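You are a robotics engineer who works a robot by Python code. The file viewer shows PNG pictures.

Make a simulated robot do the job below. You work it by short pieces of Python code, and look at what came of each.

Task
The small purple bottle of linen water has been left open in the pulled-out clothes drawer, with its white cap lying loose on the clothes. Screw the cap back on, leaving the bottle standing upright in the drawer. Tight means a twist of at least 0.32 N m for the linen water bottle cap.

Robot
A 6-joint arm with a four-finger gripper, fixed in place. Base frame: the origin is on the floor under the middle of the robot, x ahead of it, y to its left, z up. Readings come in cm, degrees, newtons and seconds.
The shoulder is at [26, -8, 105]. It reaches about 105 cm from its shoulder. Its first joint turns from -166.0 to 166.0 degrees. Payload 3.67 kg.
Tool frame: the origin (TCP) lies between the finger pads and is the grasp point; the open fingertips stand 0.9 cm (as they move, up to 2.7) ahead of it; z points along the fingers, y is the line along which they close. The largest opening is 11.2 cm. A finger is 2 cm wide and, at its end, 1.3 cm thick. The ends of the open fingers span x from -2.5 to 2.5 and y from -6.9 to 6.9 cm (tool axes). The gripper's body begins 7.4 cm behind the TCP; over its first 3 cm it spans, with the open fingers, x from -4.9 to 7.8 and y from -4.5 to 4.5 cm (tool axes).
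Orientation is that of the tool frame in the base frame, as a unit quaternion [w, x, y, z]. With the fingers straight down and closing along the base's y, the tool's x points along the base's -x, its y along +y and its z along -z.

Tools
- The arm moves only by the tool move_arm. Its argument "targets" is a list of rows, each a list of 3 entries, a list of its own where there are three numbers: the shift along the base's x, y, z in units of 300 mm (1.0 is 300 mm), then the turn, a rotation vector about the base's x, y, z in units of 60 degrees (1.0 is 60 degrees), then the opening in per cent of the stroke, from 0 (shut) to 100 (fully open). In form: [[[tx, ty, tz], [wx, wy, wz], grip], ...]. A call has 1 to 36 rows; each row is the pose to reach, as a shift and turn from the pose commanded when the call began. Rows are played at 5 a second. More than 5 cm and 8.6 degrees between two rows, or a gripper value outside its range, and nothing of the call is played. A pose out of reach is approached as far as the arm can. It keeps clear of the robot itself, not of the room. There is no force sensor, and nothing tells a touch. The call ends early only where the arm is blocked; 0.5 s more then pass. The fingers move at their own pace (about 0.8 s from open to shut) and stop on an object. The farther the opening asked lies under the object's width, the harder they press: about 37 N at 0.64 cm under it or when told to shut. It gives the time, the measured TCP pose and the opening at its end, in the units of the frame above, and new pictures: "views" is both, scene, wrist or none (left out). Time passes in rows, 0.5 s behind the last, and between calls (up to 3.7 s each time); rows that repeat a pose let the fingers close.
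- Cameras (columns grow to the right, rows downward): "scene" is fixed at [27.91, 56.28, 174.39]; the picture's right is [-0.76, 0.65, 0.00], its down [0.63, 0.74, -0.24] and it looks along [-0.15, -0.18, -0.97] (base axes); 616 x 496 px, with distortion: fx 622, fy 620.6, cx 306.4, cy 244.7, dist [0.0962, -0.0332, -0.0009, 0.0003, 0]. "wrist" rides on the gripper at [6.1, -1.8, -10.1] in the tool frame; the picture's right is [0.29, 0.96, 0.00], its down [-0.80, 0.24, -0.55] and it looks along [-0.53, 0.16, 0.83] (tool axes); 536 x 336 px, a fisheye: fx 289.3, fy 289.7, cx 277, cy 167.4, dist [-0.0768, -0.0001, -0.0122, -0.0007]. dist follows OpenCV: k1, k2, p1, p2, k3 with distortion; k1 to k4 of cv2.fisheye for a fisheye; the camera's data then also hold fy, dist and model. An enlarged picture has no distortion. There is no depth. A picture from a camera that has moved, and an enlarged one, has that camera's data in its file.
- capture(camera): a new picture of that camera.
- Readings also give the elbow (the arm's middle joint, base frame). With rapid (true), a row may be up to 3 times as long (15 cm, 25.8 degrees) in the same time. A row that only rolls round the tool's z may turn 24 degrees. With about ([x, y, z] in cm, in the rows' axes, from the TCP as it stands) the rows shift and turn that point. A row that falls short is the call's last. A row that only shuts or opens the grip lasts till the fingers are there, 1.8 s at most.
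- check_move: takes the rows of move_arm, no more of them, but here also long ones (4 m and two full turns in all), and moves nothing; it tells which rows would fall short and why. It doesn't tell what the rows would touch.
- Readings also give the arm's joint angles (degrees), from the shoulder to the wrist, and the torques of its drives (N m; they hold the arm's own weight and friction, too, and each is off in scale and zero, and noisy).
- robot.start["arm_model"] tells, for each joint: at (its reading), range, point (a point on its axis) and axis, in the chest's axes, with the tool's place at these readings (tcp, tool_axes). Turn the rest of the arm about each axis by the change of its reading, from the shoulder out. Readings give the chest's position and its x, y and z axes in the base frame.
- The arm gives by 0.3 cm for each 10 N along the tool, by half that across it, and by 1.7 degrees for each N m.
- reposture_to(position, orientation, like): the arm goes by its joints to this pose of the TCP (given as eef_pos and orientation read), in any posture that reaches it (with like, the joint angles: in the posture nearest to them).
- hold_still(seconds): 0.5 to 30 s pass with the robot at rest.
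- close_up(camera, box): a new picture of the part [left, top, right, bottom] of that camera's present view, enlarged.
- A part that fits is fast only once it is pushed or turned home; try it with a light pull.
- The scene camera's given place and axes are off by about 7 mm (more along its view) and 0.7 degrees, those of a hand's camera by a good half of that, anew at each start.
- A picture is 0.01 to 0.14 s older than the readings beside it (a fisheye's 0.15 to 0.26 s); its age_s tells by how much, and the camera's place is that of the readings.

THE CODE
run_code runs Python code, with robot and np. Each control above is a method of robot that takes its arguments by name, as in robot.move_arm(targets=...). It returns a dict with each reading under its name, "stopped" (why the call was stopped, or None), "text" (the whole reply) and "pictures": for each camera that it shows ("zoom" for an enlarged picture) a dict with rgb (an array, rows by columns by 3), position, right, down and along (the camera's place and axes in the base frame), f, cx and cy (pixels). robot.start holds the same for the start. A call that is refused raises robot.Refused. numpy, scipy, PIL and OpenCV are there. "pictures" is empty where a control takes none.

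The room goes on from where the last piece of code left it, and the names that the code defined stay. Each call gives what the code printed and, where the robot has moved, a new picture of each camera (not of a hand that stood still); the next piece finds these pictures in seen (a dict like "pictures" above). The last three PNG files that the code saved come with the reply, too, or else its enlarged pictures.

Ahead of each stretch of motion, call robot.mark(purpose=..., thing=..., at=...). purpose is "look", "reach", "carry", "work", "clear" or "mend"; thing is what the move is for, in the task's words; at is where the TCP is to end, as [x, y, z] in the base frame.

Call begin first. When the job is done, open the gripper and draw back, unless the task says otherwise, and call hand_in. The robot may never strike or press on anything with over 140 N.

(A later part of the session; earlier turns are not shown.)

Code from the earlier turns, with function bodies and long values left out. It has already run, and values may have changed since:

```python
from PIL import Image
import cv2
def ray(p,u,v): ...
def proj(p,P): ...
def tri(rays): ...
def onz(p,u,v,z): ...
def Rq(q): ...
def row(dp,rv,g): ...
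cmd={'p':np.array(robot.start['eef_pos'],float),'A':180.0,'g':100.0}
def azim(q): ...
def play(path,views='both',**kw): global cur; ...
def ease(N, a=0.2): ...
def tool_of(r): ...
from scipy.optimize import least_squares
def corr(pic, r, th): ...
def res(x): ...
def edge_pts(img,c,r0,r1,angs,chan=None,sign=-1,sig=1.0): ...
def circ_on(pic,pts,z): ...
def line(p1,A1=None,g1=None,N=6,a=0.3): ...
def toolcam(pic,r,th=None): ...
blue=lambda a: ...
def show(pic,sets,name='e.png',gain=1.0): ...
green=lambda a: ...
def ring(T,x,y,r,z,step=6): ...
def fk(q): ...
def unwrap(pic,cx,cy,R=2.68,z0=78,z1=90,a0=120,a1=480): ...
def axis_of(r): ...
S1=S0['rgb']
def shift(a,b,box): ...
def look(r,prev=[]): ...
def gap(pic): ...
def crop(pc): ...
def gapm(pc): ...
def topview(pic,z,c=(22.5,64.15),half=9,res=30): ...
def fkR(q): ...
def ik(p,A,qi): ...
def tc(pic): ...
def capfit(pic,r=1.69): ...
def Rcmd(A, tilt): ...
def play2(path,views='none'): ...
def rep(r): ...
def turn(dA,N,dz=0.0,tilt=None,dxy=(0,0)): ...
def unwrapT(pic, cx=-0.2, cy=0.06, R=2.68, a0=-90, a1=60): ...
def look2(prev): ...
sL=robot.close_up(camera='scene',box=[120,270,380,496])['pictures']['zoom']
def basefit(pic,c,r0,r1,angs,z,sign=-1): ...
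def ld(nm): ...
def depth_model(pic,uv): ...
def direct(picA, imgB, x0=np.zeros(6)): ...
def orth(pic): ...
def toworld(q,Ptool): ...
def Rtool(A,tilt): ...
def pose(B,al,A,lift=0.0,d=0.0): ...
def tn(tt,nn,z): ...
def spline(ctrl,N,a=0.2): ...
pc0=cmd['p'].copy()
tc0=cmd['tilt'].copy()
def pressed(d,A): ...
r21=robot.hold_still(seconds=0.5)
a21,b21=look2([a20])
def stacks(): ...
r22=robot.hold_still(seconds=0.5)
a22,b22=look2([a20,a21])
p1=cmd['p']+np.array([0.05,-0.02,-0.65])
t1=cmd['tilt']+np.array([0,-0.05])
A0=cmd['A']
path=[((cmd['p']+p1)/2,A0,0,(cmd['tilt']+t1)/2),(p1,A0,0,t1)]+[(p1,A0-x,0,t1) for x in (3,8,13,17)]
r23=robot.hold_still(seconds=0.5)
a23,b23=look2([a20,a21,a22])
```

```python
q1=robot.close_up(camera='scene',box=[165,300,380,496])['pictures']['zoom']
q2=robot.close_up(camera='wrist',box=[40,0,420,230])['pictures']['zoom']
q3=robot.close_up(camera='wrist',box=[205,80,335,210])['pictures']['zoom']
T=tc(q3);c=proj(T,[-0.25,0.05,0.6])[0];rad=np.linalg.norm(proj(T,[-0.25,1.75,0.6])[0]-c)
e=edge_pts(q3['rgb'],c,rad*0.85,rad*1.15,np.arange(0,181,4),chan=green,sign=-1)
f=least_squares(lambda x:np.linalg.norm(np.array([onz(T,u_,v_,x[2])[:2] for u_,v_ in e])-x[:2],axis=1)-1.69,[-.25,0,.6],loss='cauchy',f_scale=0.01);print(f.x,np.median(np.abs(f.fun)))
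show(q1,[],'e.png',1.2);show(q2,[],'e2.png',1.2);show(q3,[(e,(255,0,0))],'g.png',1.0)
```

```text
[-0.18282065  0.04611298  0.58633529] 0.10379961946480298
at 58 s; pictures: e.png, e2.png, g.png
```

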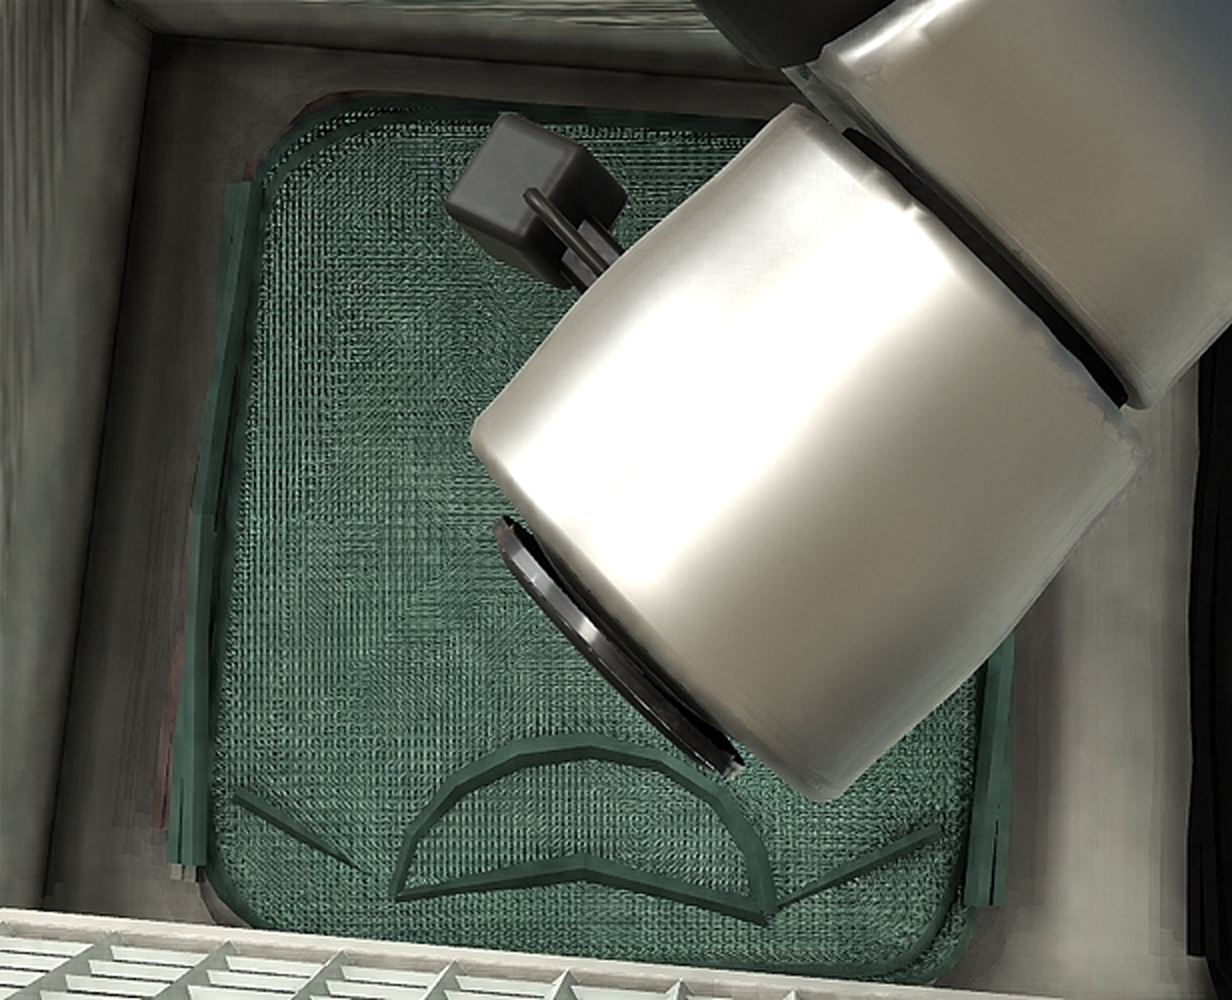

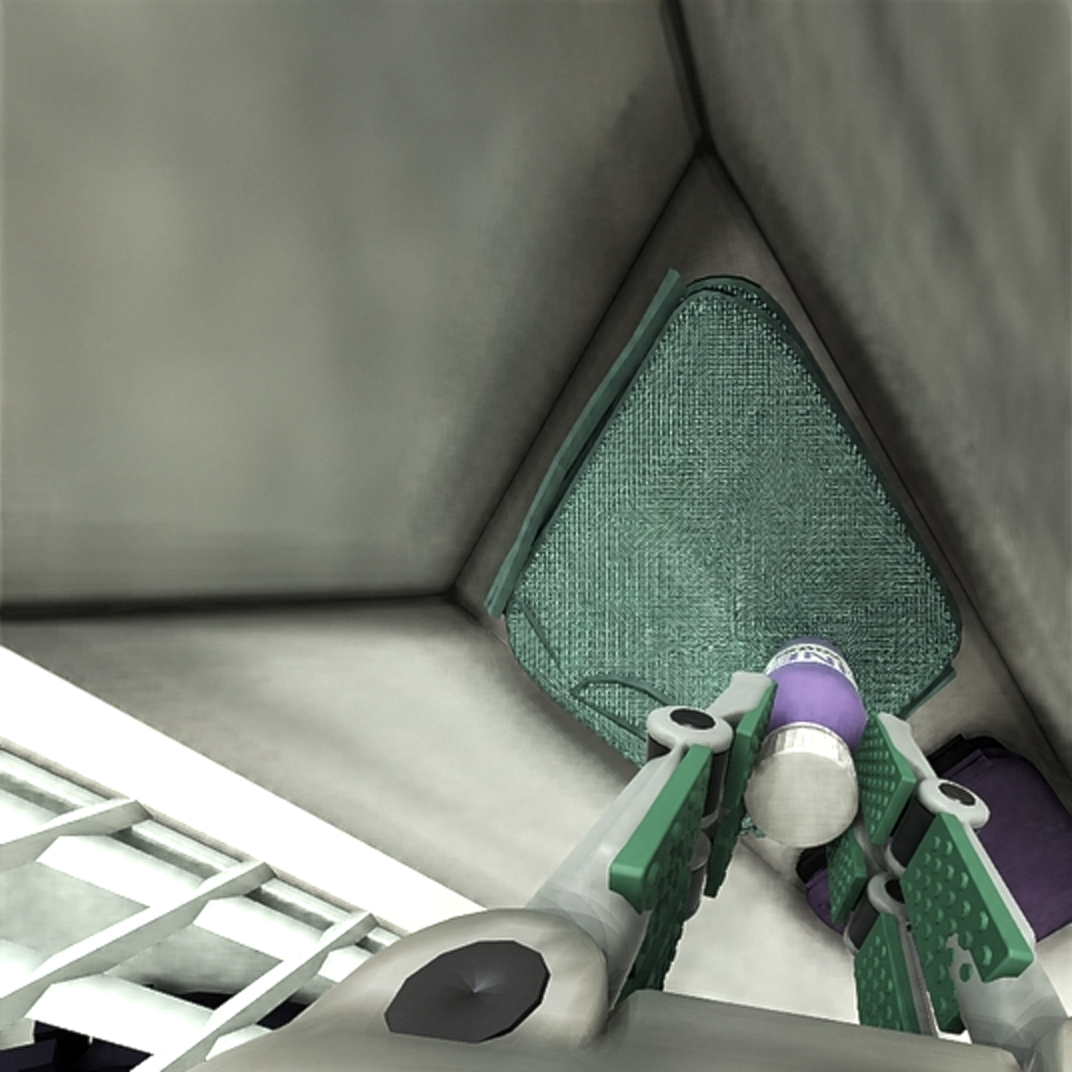

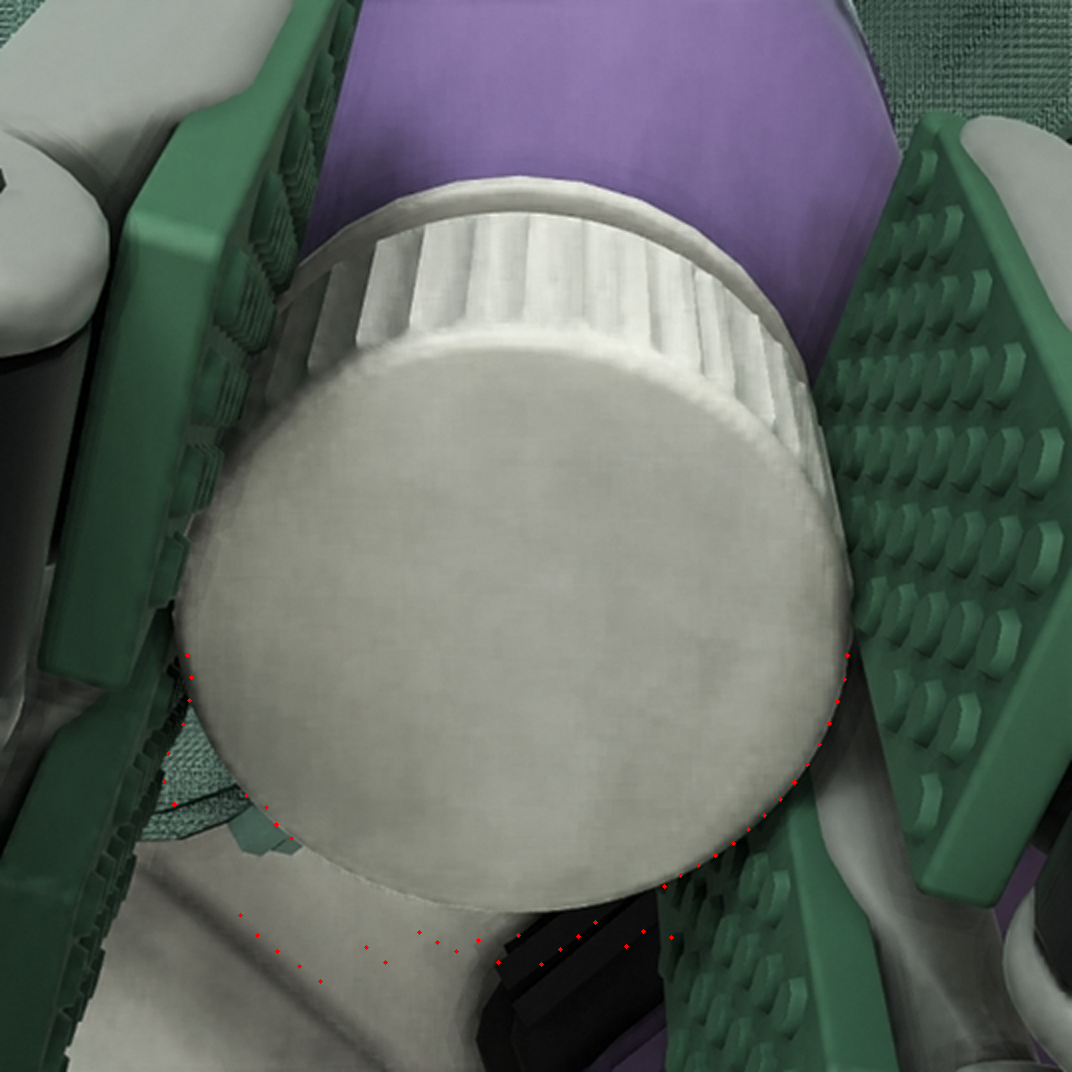

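```python
def sview(pic,box,k=8):
    l,tp,r_,bm=box
    uu,vv=np.meshgrid(np.arange(l,r_,1/k),np.arange(tp,bm,1/k))
    x=(uu-306.4)/622;y=(vv-244.7)/622
    im=cv2.remap(pic['rgb'],(pic['f']*x+pic['cx']).astype(np.float32),(pic['f']*y+pic['cy']).astype(np.float32),cv2.INTER_CUBIC)
    return np.clip((im/255.)**0.7*330,0,255).astype(np.uint8)
qa=robot.close_up(camera='scene',box=[175,400,265,490])['pictures']['zoom']
Image.fromarray(np.vstack([np.hstack([sview(sL,(180,430,255,490)),sview(qa,(180,430,255,490))]),np.hstack([sview(sL,(185,305,260,365)),sview(q1,(185,305,260,365))])])).save('g.png')
```

```text
at 58 s; pictures: g.png
```

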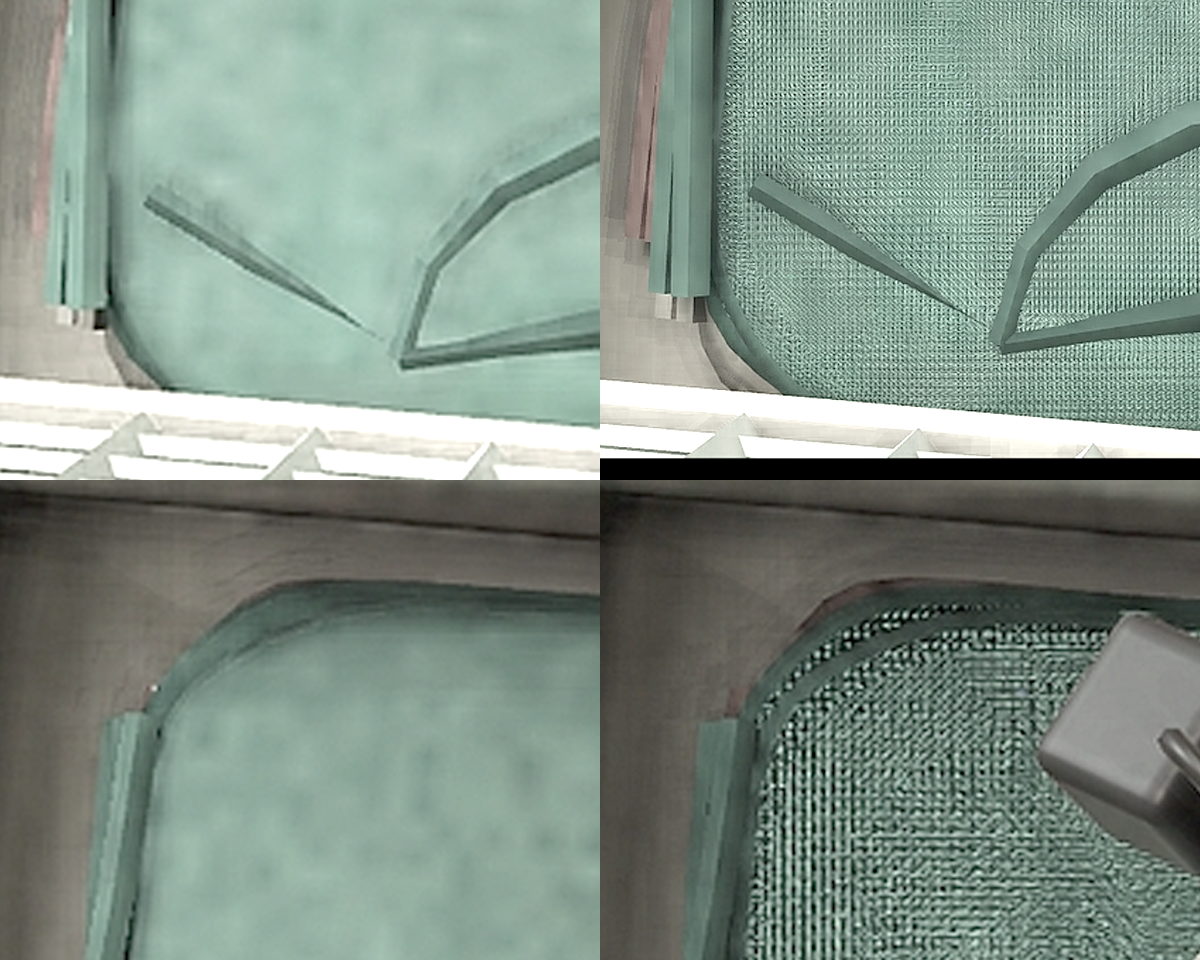

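```python
robot.mark(purpose='mend',thing='lift the bottle off the pressed green garment',at=[27.4,55.9,101.0])
p0=cmd['p'].copy();t0=cmd['tilt'].copy();p1=np.array([27.45,55.9,101.0])
r24=play2([(p0+(p1-p0)*s,cmd['A'],0,t0*(1-min(1,2*s))) for s in ease(5,0.25)])
r24=robot.hold_still(seconds=1.0);rep(r24)
a24,b24=look2([a22,a23]);stacks()
qb=robot.close_up(camera='scene',box=[175,400,265,490])['pictures']['zoom']
Image.fromarray(np.hstack([sview(qa,(180,430,255,490)),sview(qb,(180,430,255,490))])).save('g.png')
```

```text
59.5 pos [ 27.28  56.02 101.21] dev [-0.17  0.12  0.21] tilt [-0.2 -0.3] A 257.09 w 3.11 tq [ 3.200e-01 -2.636e+01 -1.485e+01 -1.800e+00  2.000e-02 -1.000e-01] q [-95.0, 35.3, 0.0, 79.8, 0.2, 65.1, 17.9] None
60.5 pos [ 27.26  55.97 101.19] dev [-0.19  0.07  0.19] tilt [-0.2 -0.3] A 257.09 w 3.11 tq [  0.52 -26.07 -14.89  -1.79   0.05  -0.08] q [-95.1, 35.2, 0.0, 79.9, 0.2, 65.0, 17.9] None
gap -75.6 cap (array([ 0.709, -0.251,  0.017]), np.float64(0.0838))
green (array([-1.53, -0.64], dtype=float32), 0.977) green2 (array([-2.26, -0.7 ], dtype=float32), 0.979) purple (array([5.73, 2.  ], dtype=float32), 0.98) drawer (array([-0.16,  0.22], dtype=float32), 0.996)
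at 61 s; pictures: scene, wrist, u.png, e.png, g.png
```

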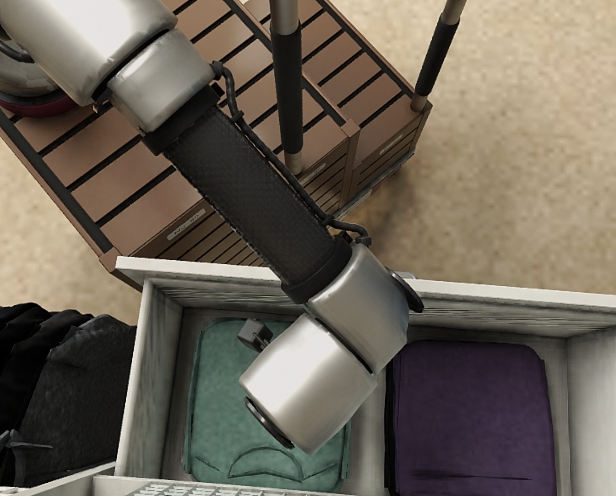

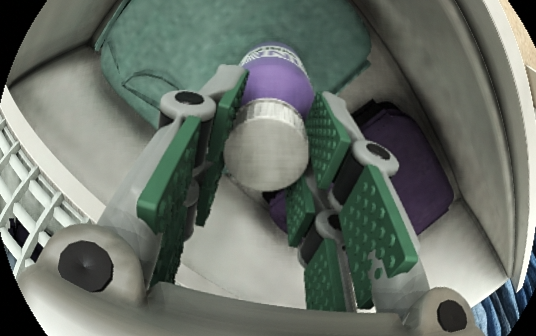

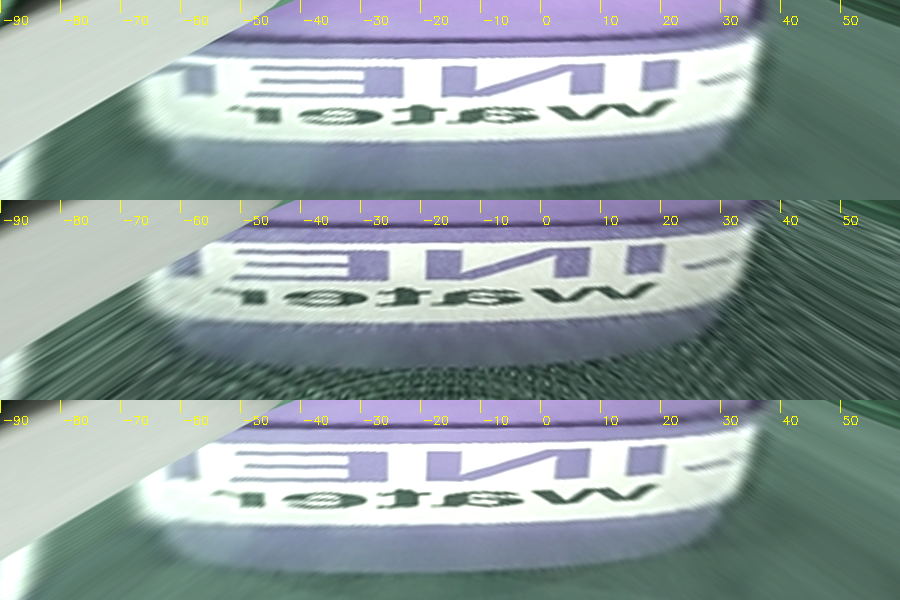

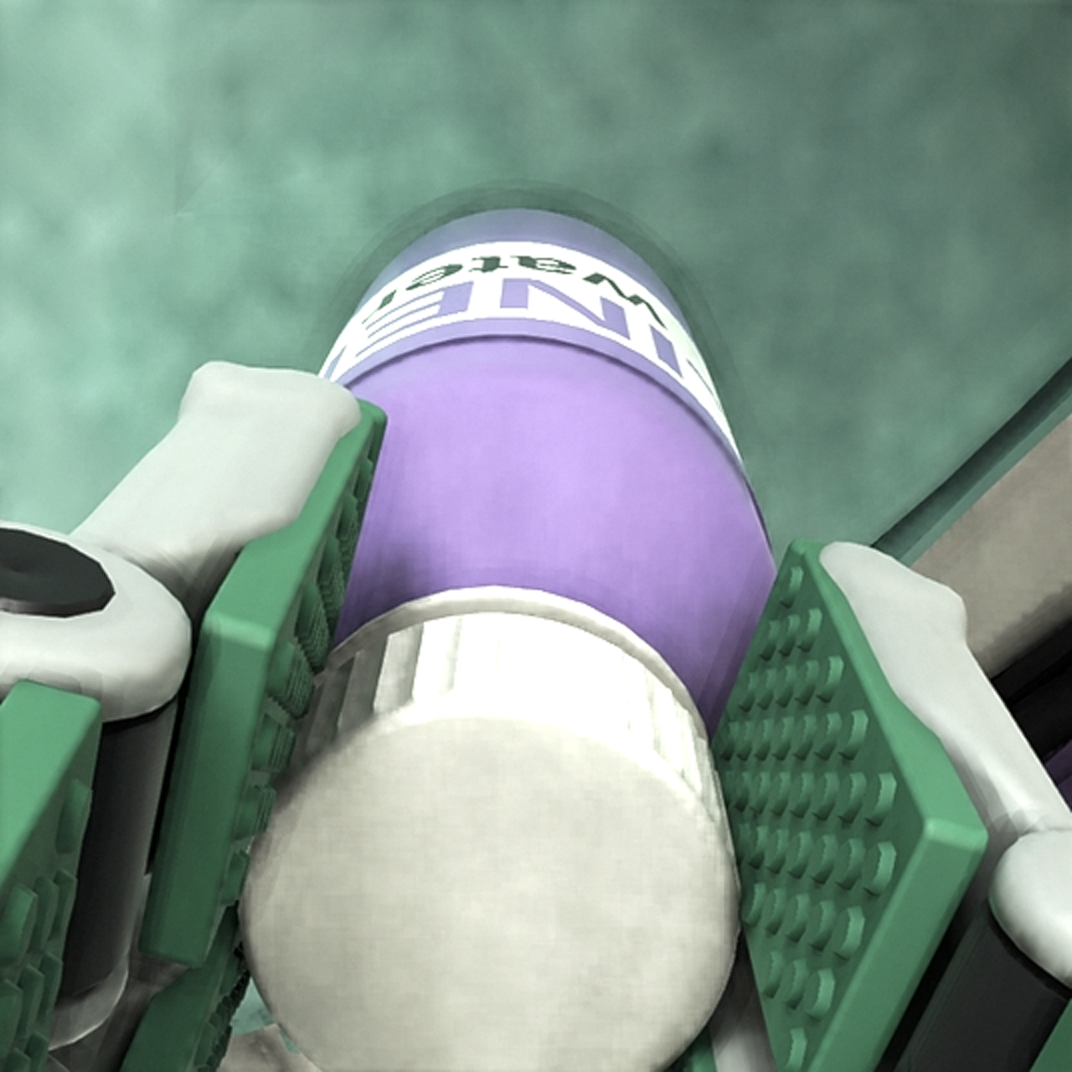

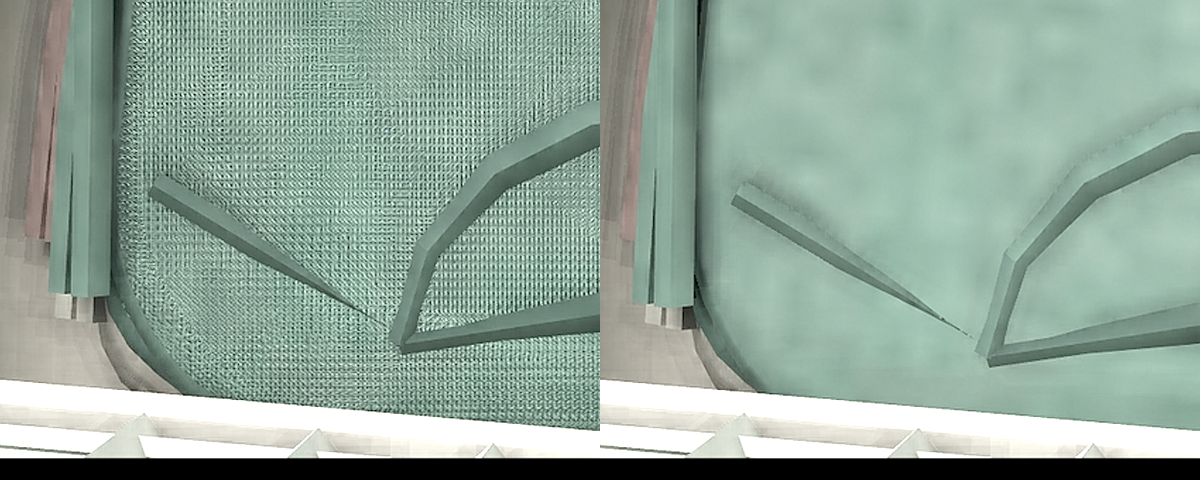

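```python
robot.mark(purpose='mend',thing='regrip the white cap at its proper depth',at=[27.3,56.05,101.2])
xy=np.array([27.45,55.92])
z_=np.zeros(2)
r25=play2([(np.r_[xy,100.55],257,0,z_),(np.r_[xy,100.25],257,0,z_),(np.r_[xy,100.25],257,41,z_),(np.r_[xy+[0.01,0.05],100.7],259,41,z_),(np.r_[xy+[0.02,0.1],101.05],265,41,z_),(np.r_[xy+[0.02,0.1],101.1],270,41,z_)])
r25=robot.hold_still(seconds=0.5);rep(r25)
a25,b25=look2([a22,a24])
zt25=robot.close_up(camera='wrist',box=[215,85,320,190])['pictures']['zoom'];print(capfit(zt25))
show(zt25,[(ring(tc(zt25),*capfit(zt25)[0][:2],1.69,capfit(zt25)[0][2]),(255,0,0))],'g.png')
```

```text
62.5 pos [ 27.35  56.   101.18] dev [-0.12 -0.02  0.08] tilt [ 0. -0.] A 270.08 w 4.58 tq [ 1.240e+00 -2.425e+01 -1.388e+01 -1.580e+00  1.000e-02  1.500e-01] q [-95.1, 35.3, 0.0, 79.8, 0.0, 64.8, 5.0] None
63.0 pos [ 27.36  55.99 101.16] dev [-0.11 -0.03  0.06] tilt [-0.08 -0.08] A 270.0 w 4.58 tq [ 4.400e-01 -2.501e+01 -1.226e+01 -1.680e+00  6.000e-02 -1.000e-02] q [-95.1, 35.3, 0.0, 79.8, 0.0, 64.9, 5.1] None
gap 22.5 cap (array([-0.268,  0.111,  1.256]), np.float64(0.0074))
(array([-0.311,  0.116,  1.279]), np.float64(0.0077))
at 63 s; pictures: scene, wrist, u.png, e.png, g.png
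```

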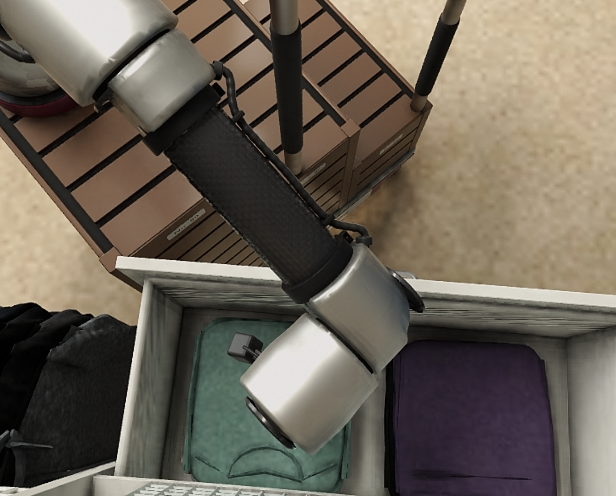

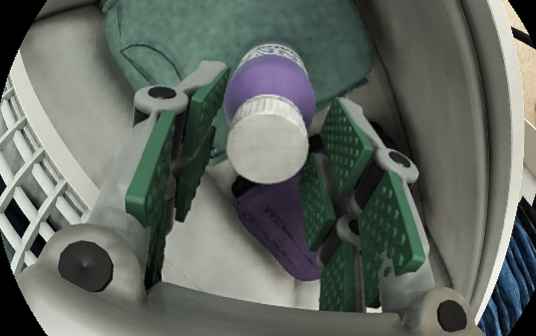

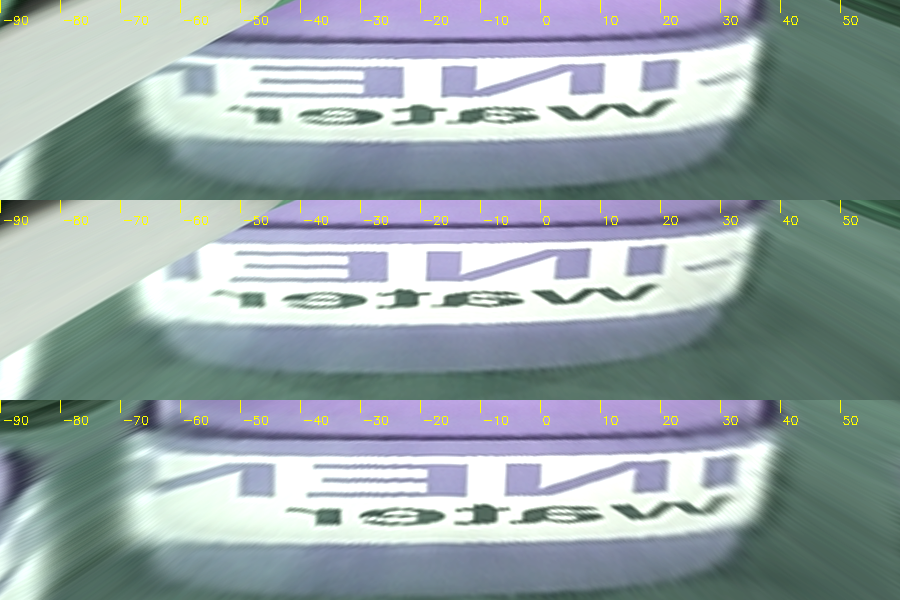

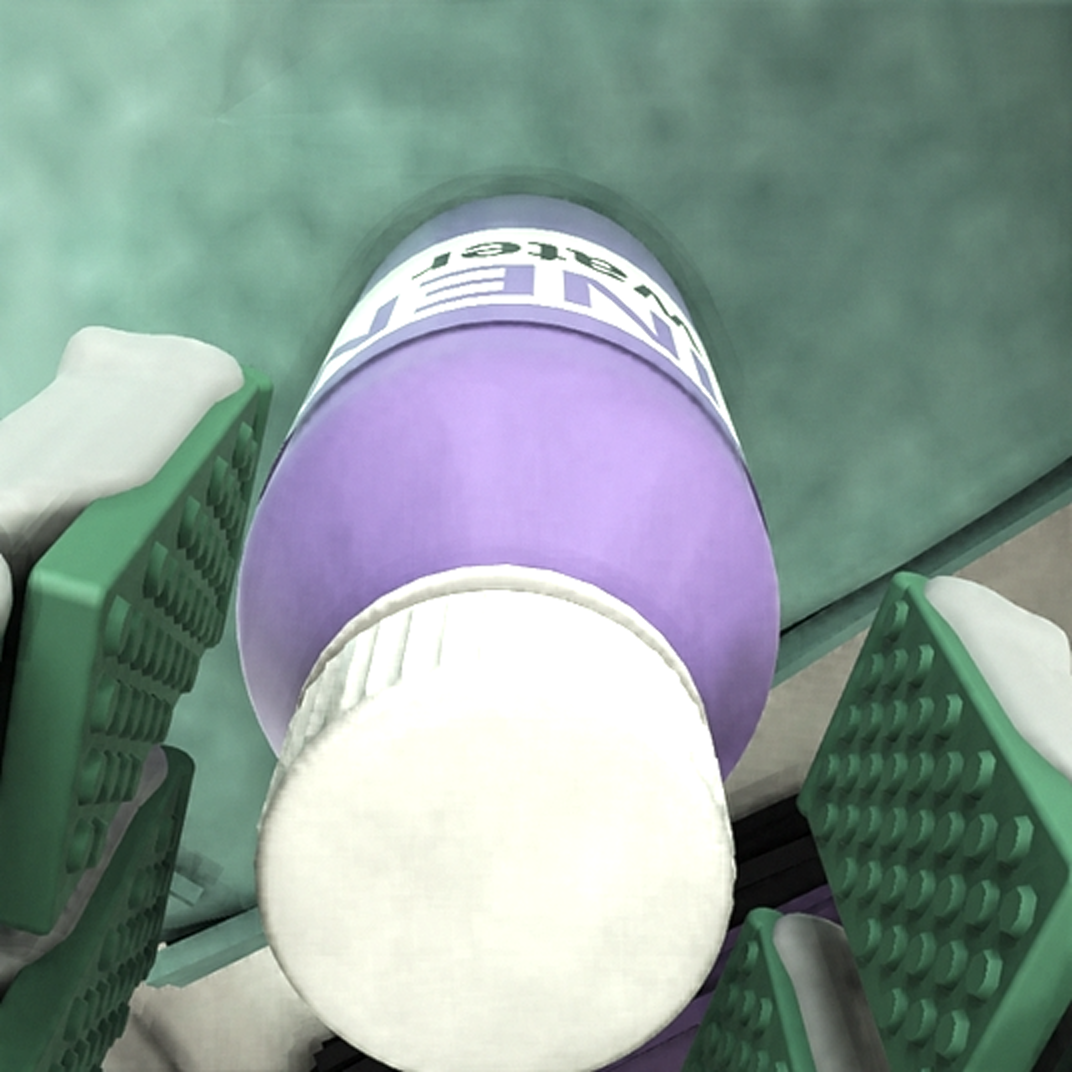

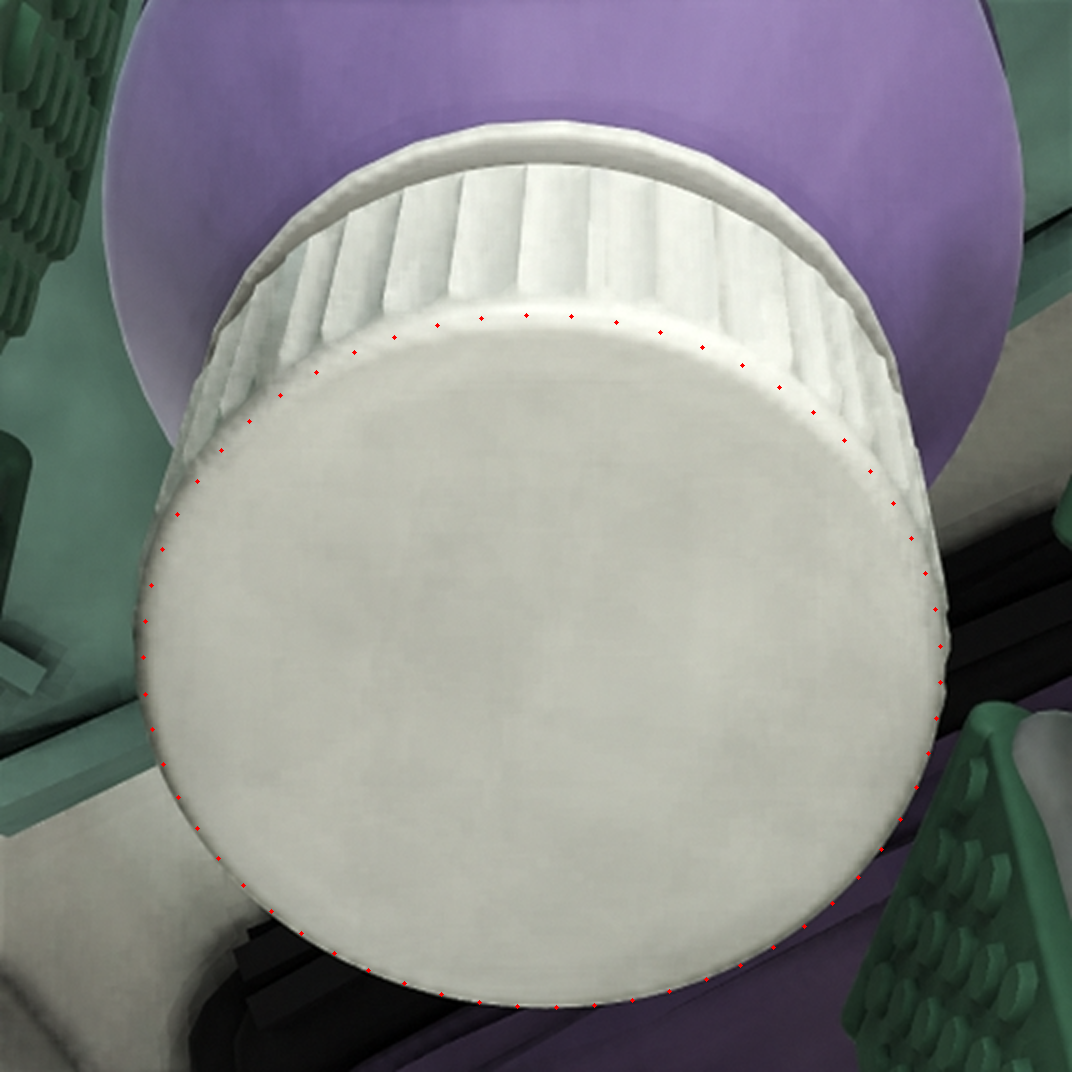

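```python
robot.mark(purpose='work',thing='screw the white cap tight',at=[27.3,56.15,101.1])
pc0=cmd['p']+np.array([-0.06,0.14,0.1])
def pressed(d,A): return (pc0+d*np.array([0.08,-0.06,-1]),A,0,d*np.array([0.0,-0.52]))
path=[(pc0,270,41,z_),(pc0,270,0,z_)]+[pressed(d,270) for d in (0.5,1.1,1.6,2.0,2.25)]
r26=play2(path);r26=robot.hold_still(seconds=0.5);rep(r26)
a26,b26=look2([a25])
```

```text
65.0 pos [ 27.38  56.05 100.95] dev [-0.21  0.02  2.  ] tilt [-0.08 -0.24] A 270.0 w 3.17 tq [ 1.48 -2.92  5.63  1.02  0.35 -0.17] q [-95.0, 35.9, 0.0, 79.3, 0.1, 65.1, 4.8] None
65.5 pos [ 27.4   56.04 100.93] dev [-0.19  0.01  1.98] tilt [-0.08 -0.24] A 270.0 w 3.17 tq [ 2.15 -3.03  5.19  0.95  0.29 -0.2 ] q [-95.0, 35.9, 0.0, 79.3, 0.1, 65.1, 4.8] None
gap 21.18 cap (array([-0.265,  0.096,  1.47 ]), np.float64(0.0084))
at 65 s; pictures: scene, wrist, u.png, e.png
```

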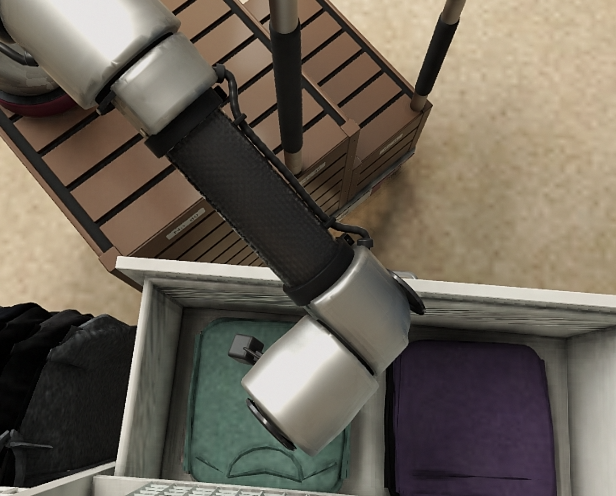

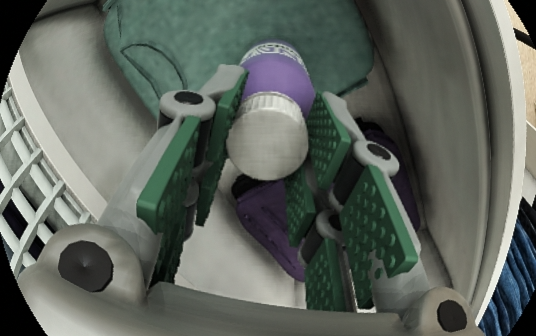

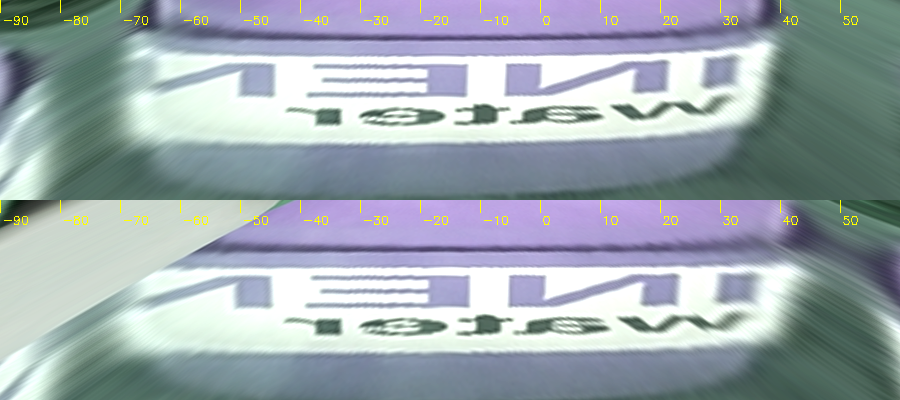

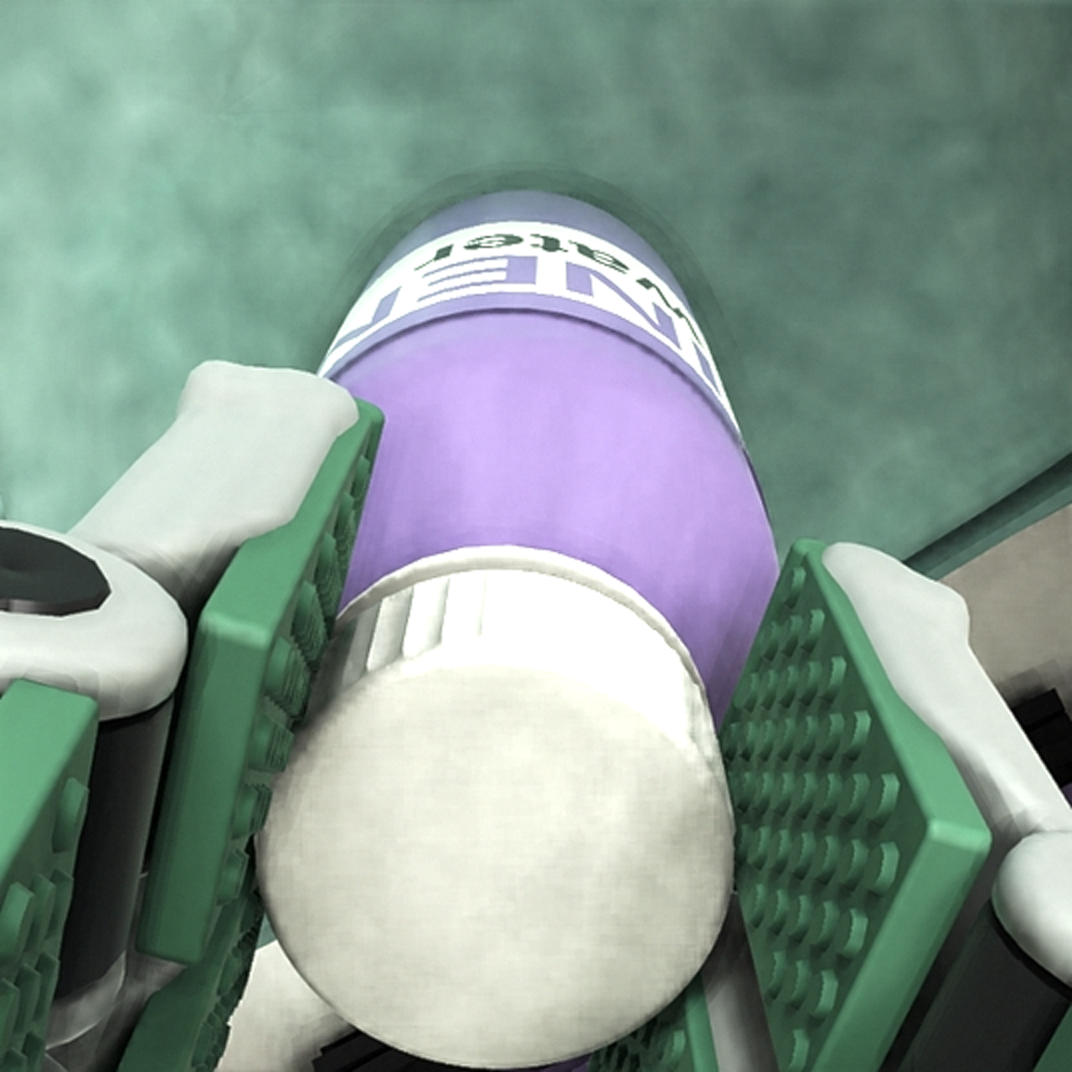

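```python
q=pressed(2.55,270)
r27a=play2([q,q,(q[0],248,0,q[3])]);r27=robot.hold_still(seconds=0.5);rep(r27)
a27,b27=look2([a26])
def crop2(pc): 
    im=pc['rgb'][100:260,60:440].astype(float);im=np.clip((im-np.percentile(im,20))*230/(np.percentile(im,99)-np.percentile(im,20)),0,255).astype(np.uint8)
    return cv2.resize(im,None,fx=2.6,fy=2.6,interpolation=cv2.INTER_CUBIC)
Image.fromarray(np.vstack([crop2(b26),crop2(b27)])).save('g.png')
```

```text
66.4 pos [ 27.5   55.97 100.98] dev [-0.11 -0.04  2.33] tilt [-0.37 -0.67] A 249.06 w 3.17 tq [ 1.28 -0.57  7.41  2.72 -0.21  0.31] q [-94.8, 36.1, 0.0, 79.0, 0.3, 65.6, 25.7] None
66.9 pos [ 27.49  55.98 100.98] dev [-0.12 -0.03  2.33] tilt [-0.37 -0.67] A 248.56 w 3.17 tq [ 0.93  0.11  6.9   2.41 -0.09  0.13] q [-94.8, 36.1, 0.0, 79.0, 0.3, 65.6, 26.1] None
gap 20.57 cap (array([-0.175,  0.088,  1.341]), np.float64(0.0189))
at 67 s; pictures: scene, wrist, u.png, e.png, g.png
```

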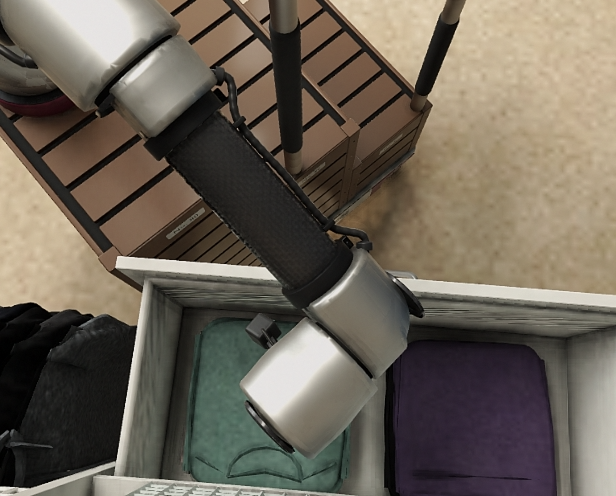

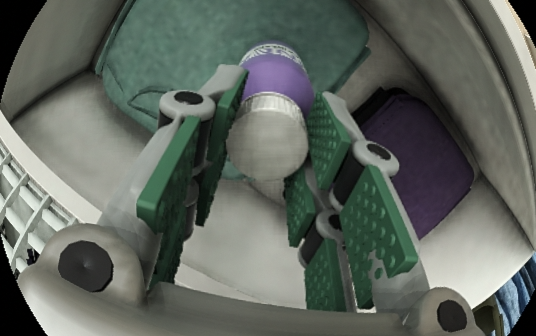

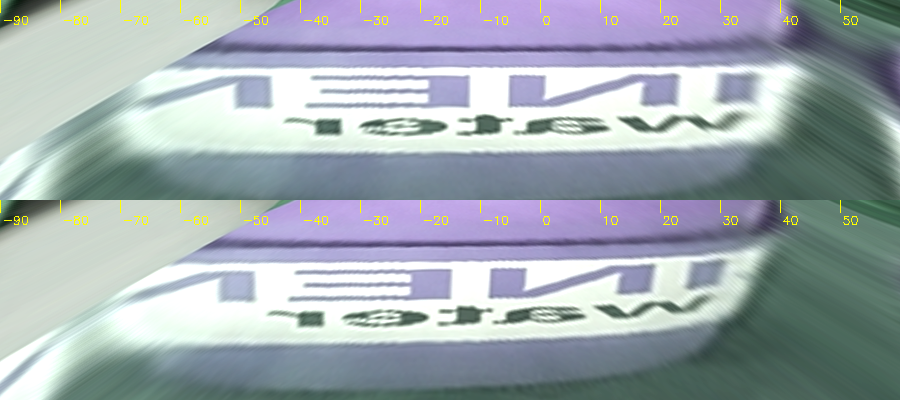

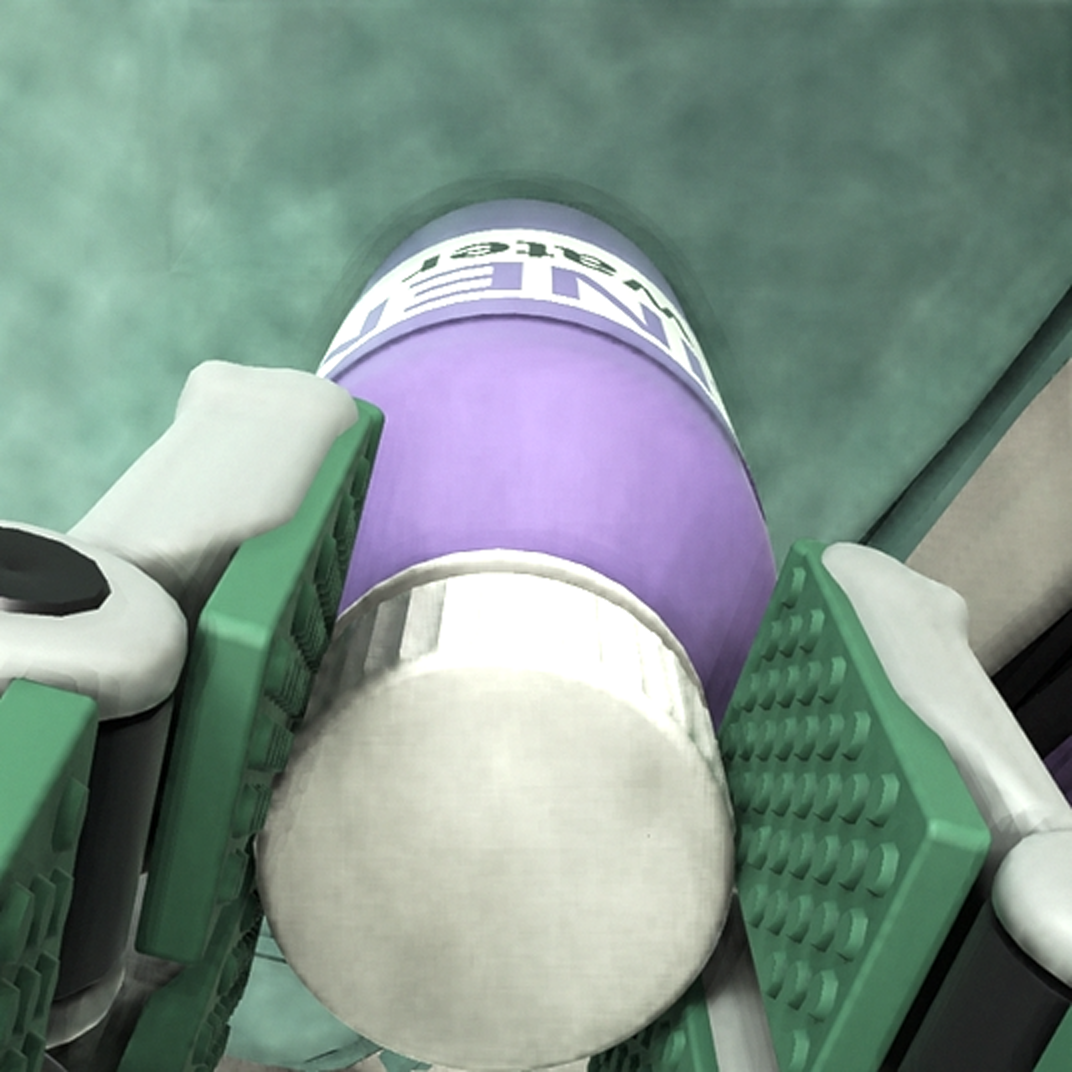

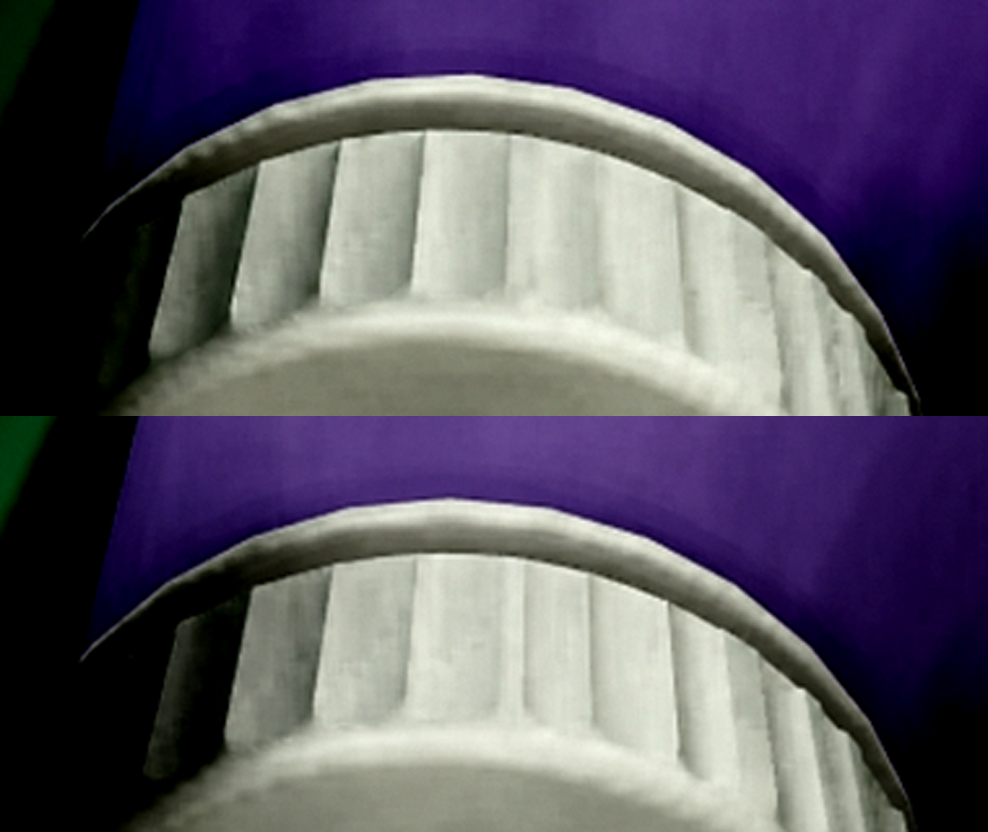

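```python
q=pressed(2.75,248)
rs=[]
rs.append(play2([q]+[(q[0],248-x,0,q[3]) for x in (1.2,2.4,3.6)]))
for k in range(2):
    if rs[-1]['eef_pos'][2]<100.6: break
    A0=cmd['A'];rs.append(play2([(q[0],A0-x,0,q[3]) for x in (1.2,2.4)]))
r28=robot.hold_still(seconds=0.5);rep(r28);print(cmd)
a28,b28=look2([a26,a27])
Image.fromarray(np.vstack([crop2(b27),crop2(b28)])).save('g.png')
```

```text
68.2 pos [ 27.29  56.12 100.75] dev [-0.34  0.12  2.3 ] tilt [-0.17 -0.79] A 245.09 w 3.17 tq [ 1.13 -0.17  7.38  2.42 -0.1   0.18] q [-94.8, 36.3, 0.0, 78.7, 0.2, 65.9, 29.6] None
68.9 pos [ 27.3   56.11 100.74] dev [-0.33  0.11  2.29] tilt [-0.23 -0.95] A 242.93 w 3.17 tq [0.88 0.   6.91 2.64 0.   0.15] q [-94.8, 36.3, 0.0, 78.7, 0.3, 65.9, 31.8] None
69.5 pos [ 27.26  56.13 100.71] dev [-0.37  0.13  2.26] tilt [-0.05 -0.82] A 240.77 w 3.17 tq [ 0.43 -0.15  6.84  2.75 -0.42  0.21] q [-94.9, 36.3, 0.0, 78.8, 0.1, 65.8, 34.2] None
70.0 pos [ 27.24  56.16 100.71] dev [-0.39  0.16  2.26] tilt [ 0.   -0.92] A 240.1 w 3.17 tq [ 0.71 -0.27  6.07  2.69 -0.44  0.2 ] q [-94.9, 36.4, 0.0, 78.6, 0.1, 66.0, 34.8] None
{'p': array([27.63 , 55.995, 98.45 ]), 'A': 239.6, 'g': 0, 'tilt': array([ 0.  , -1.43])}
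gap 20.9 cap (array([-0.057,  0.044,  1.058]), np.float64(0.0275))
at 70 s; pictures: scene, wrist, u.png, e.png, g.png
```

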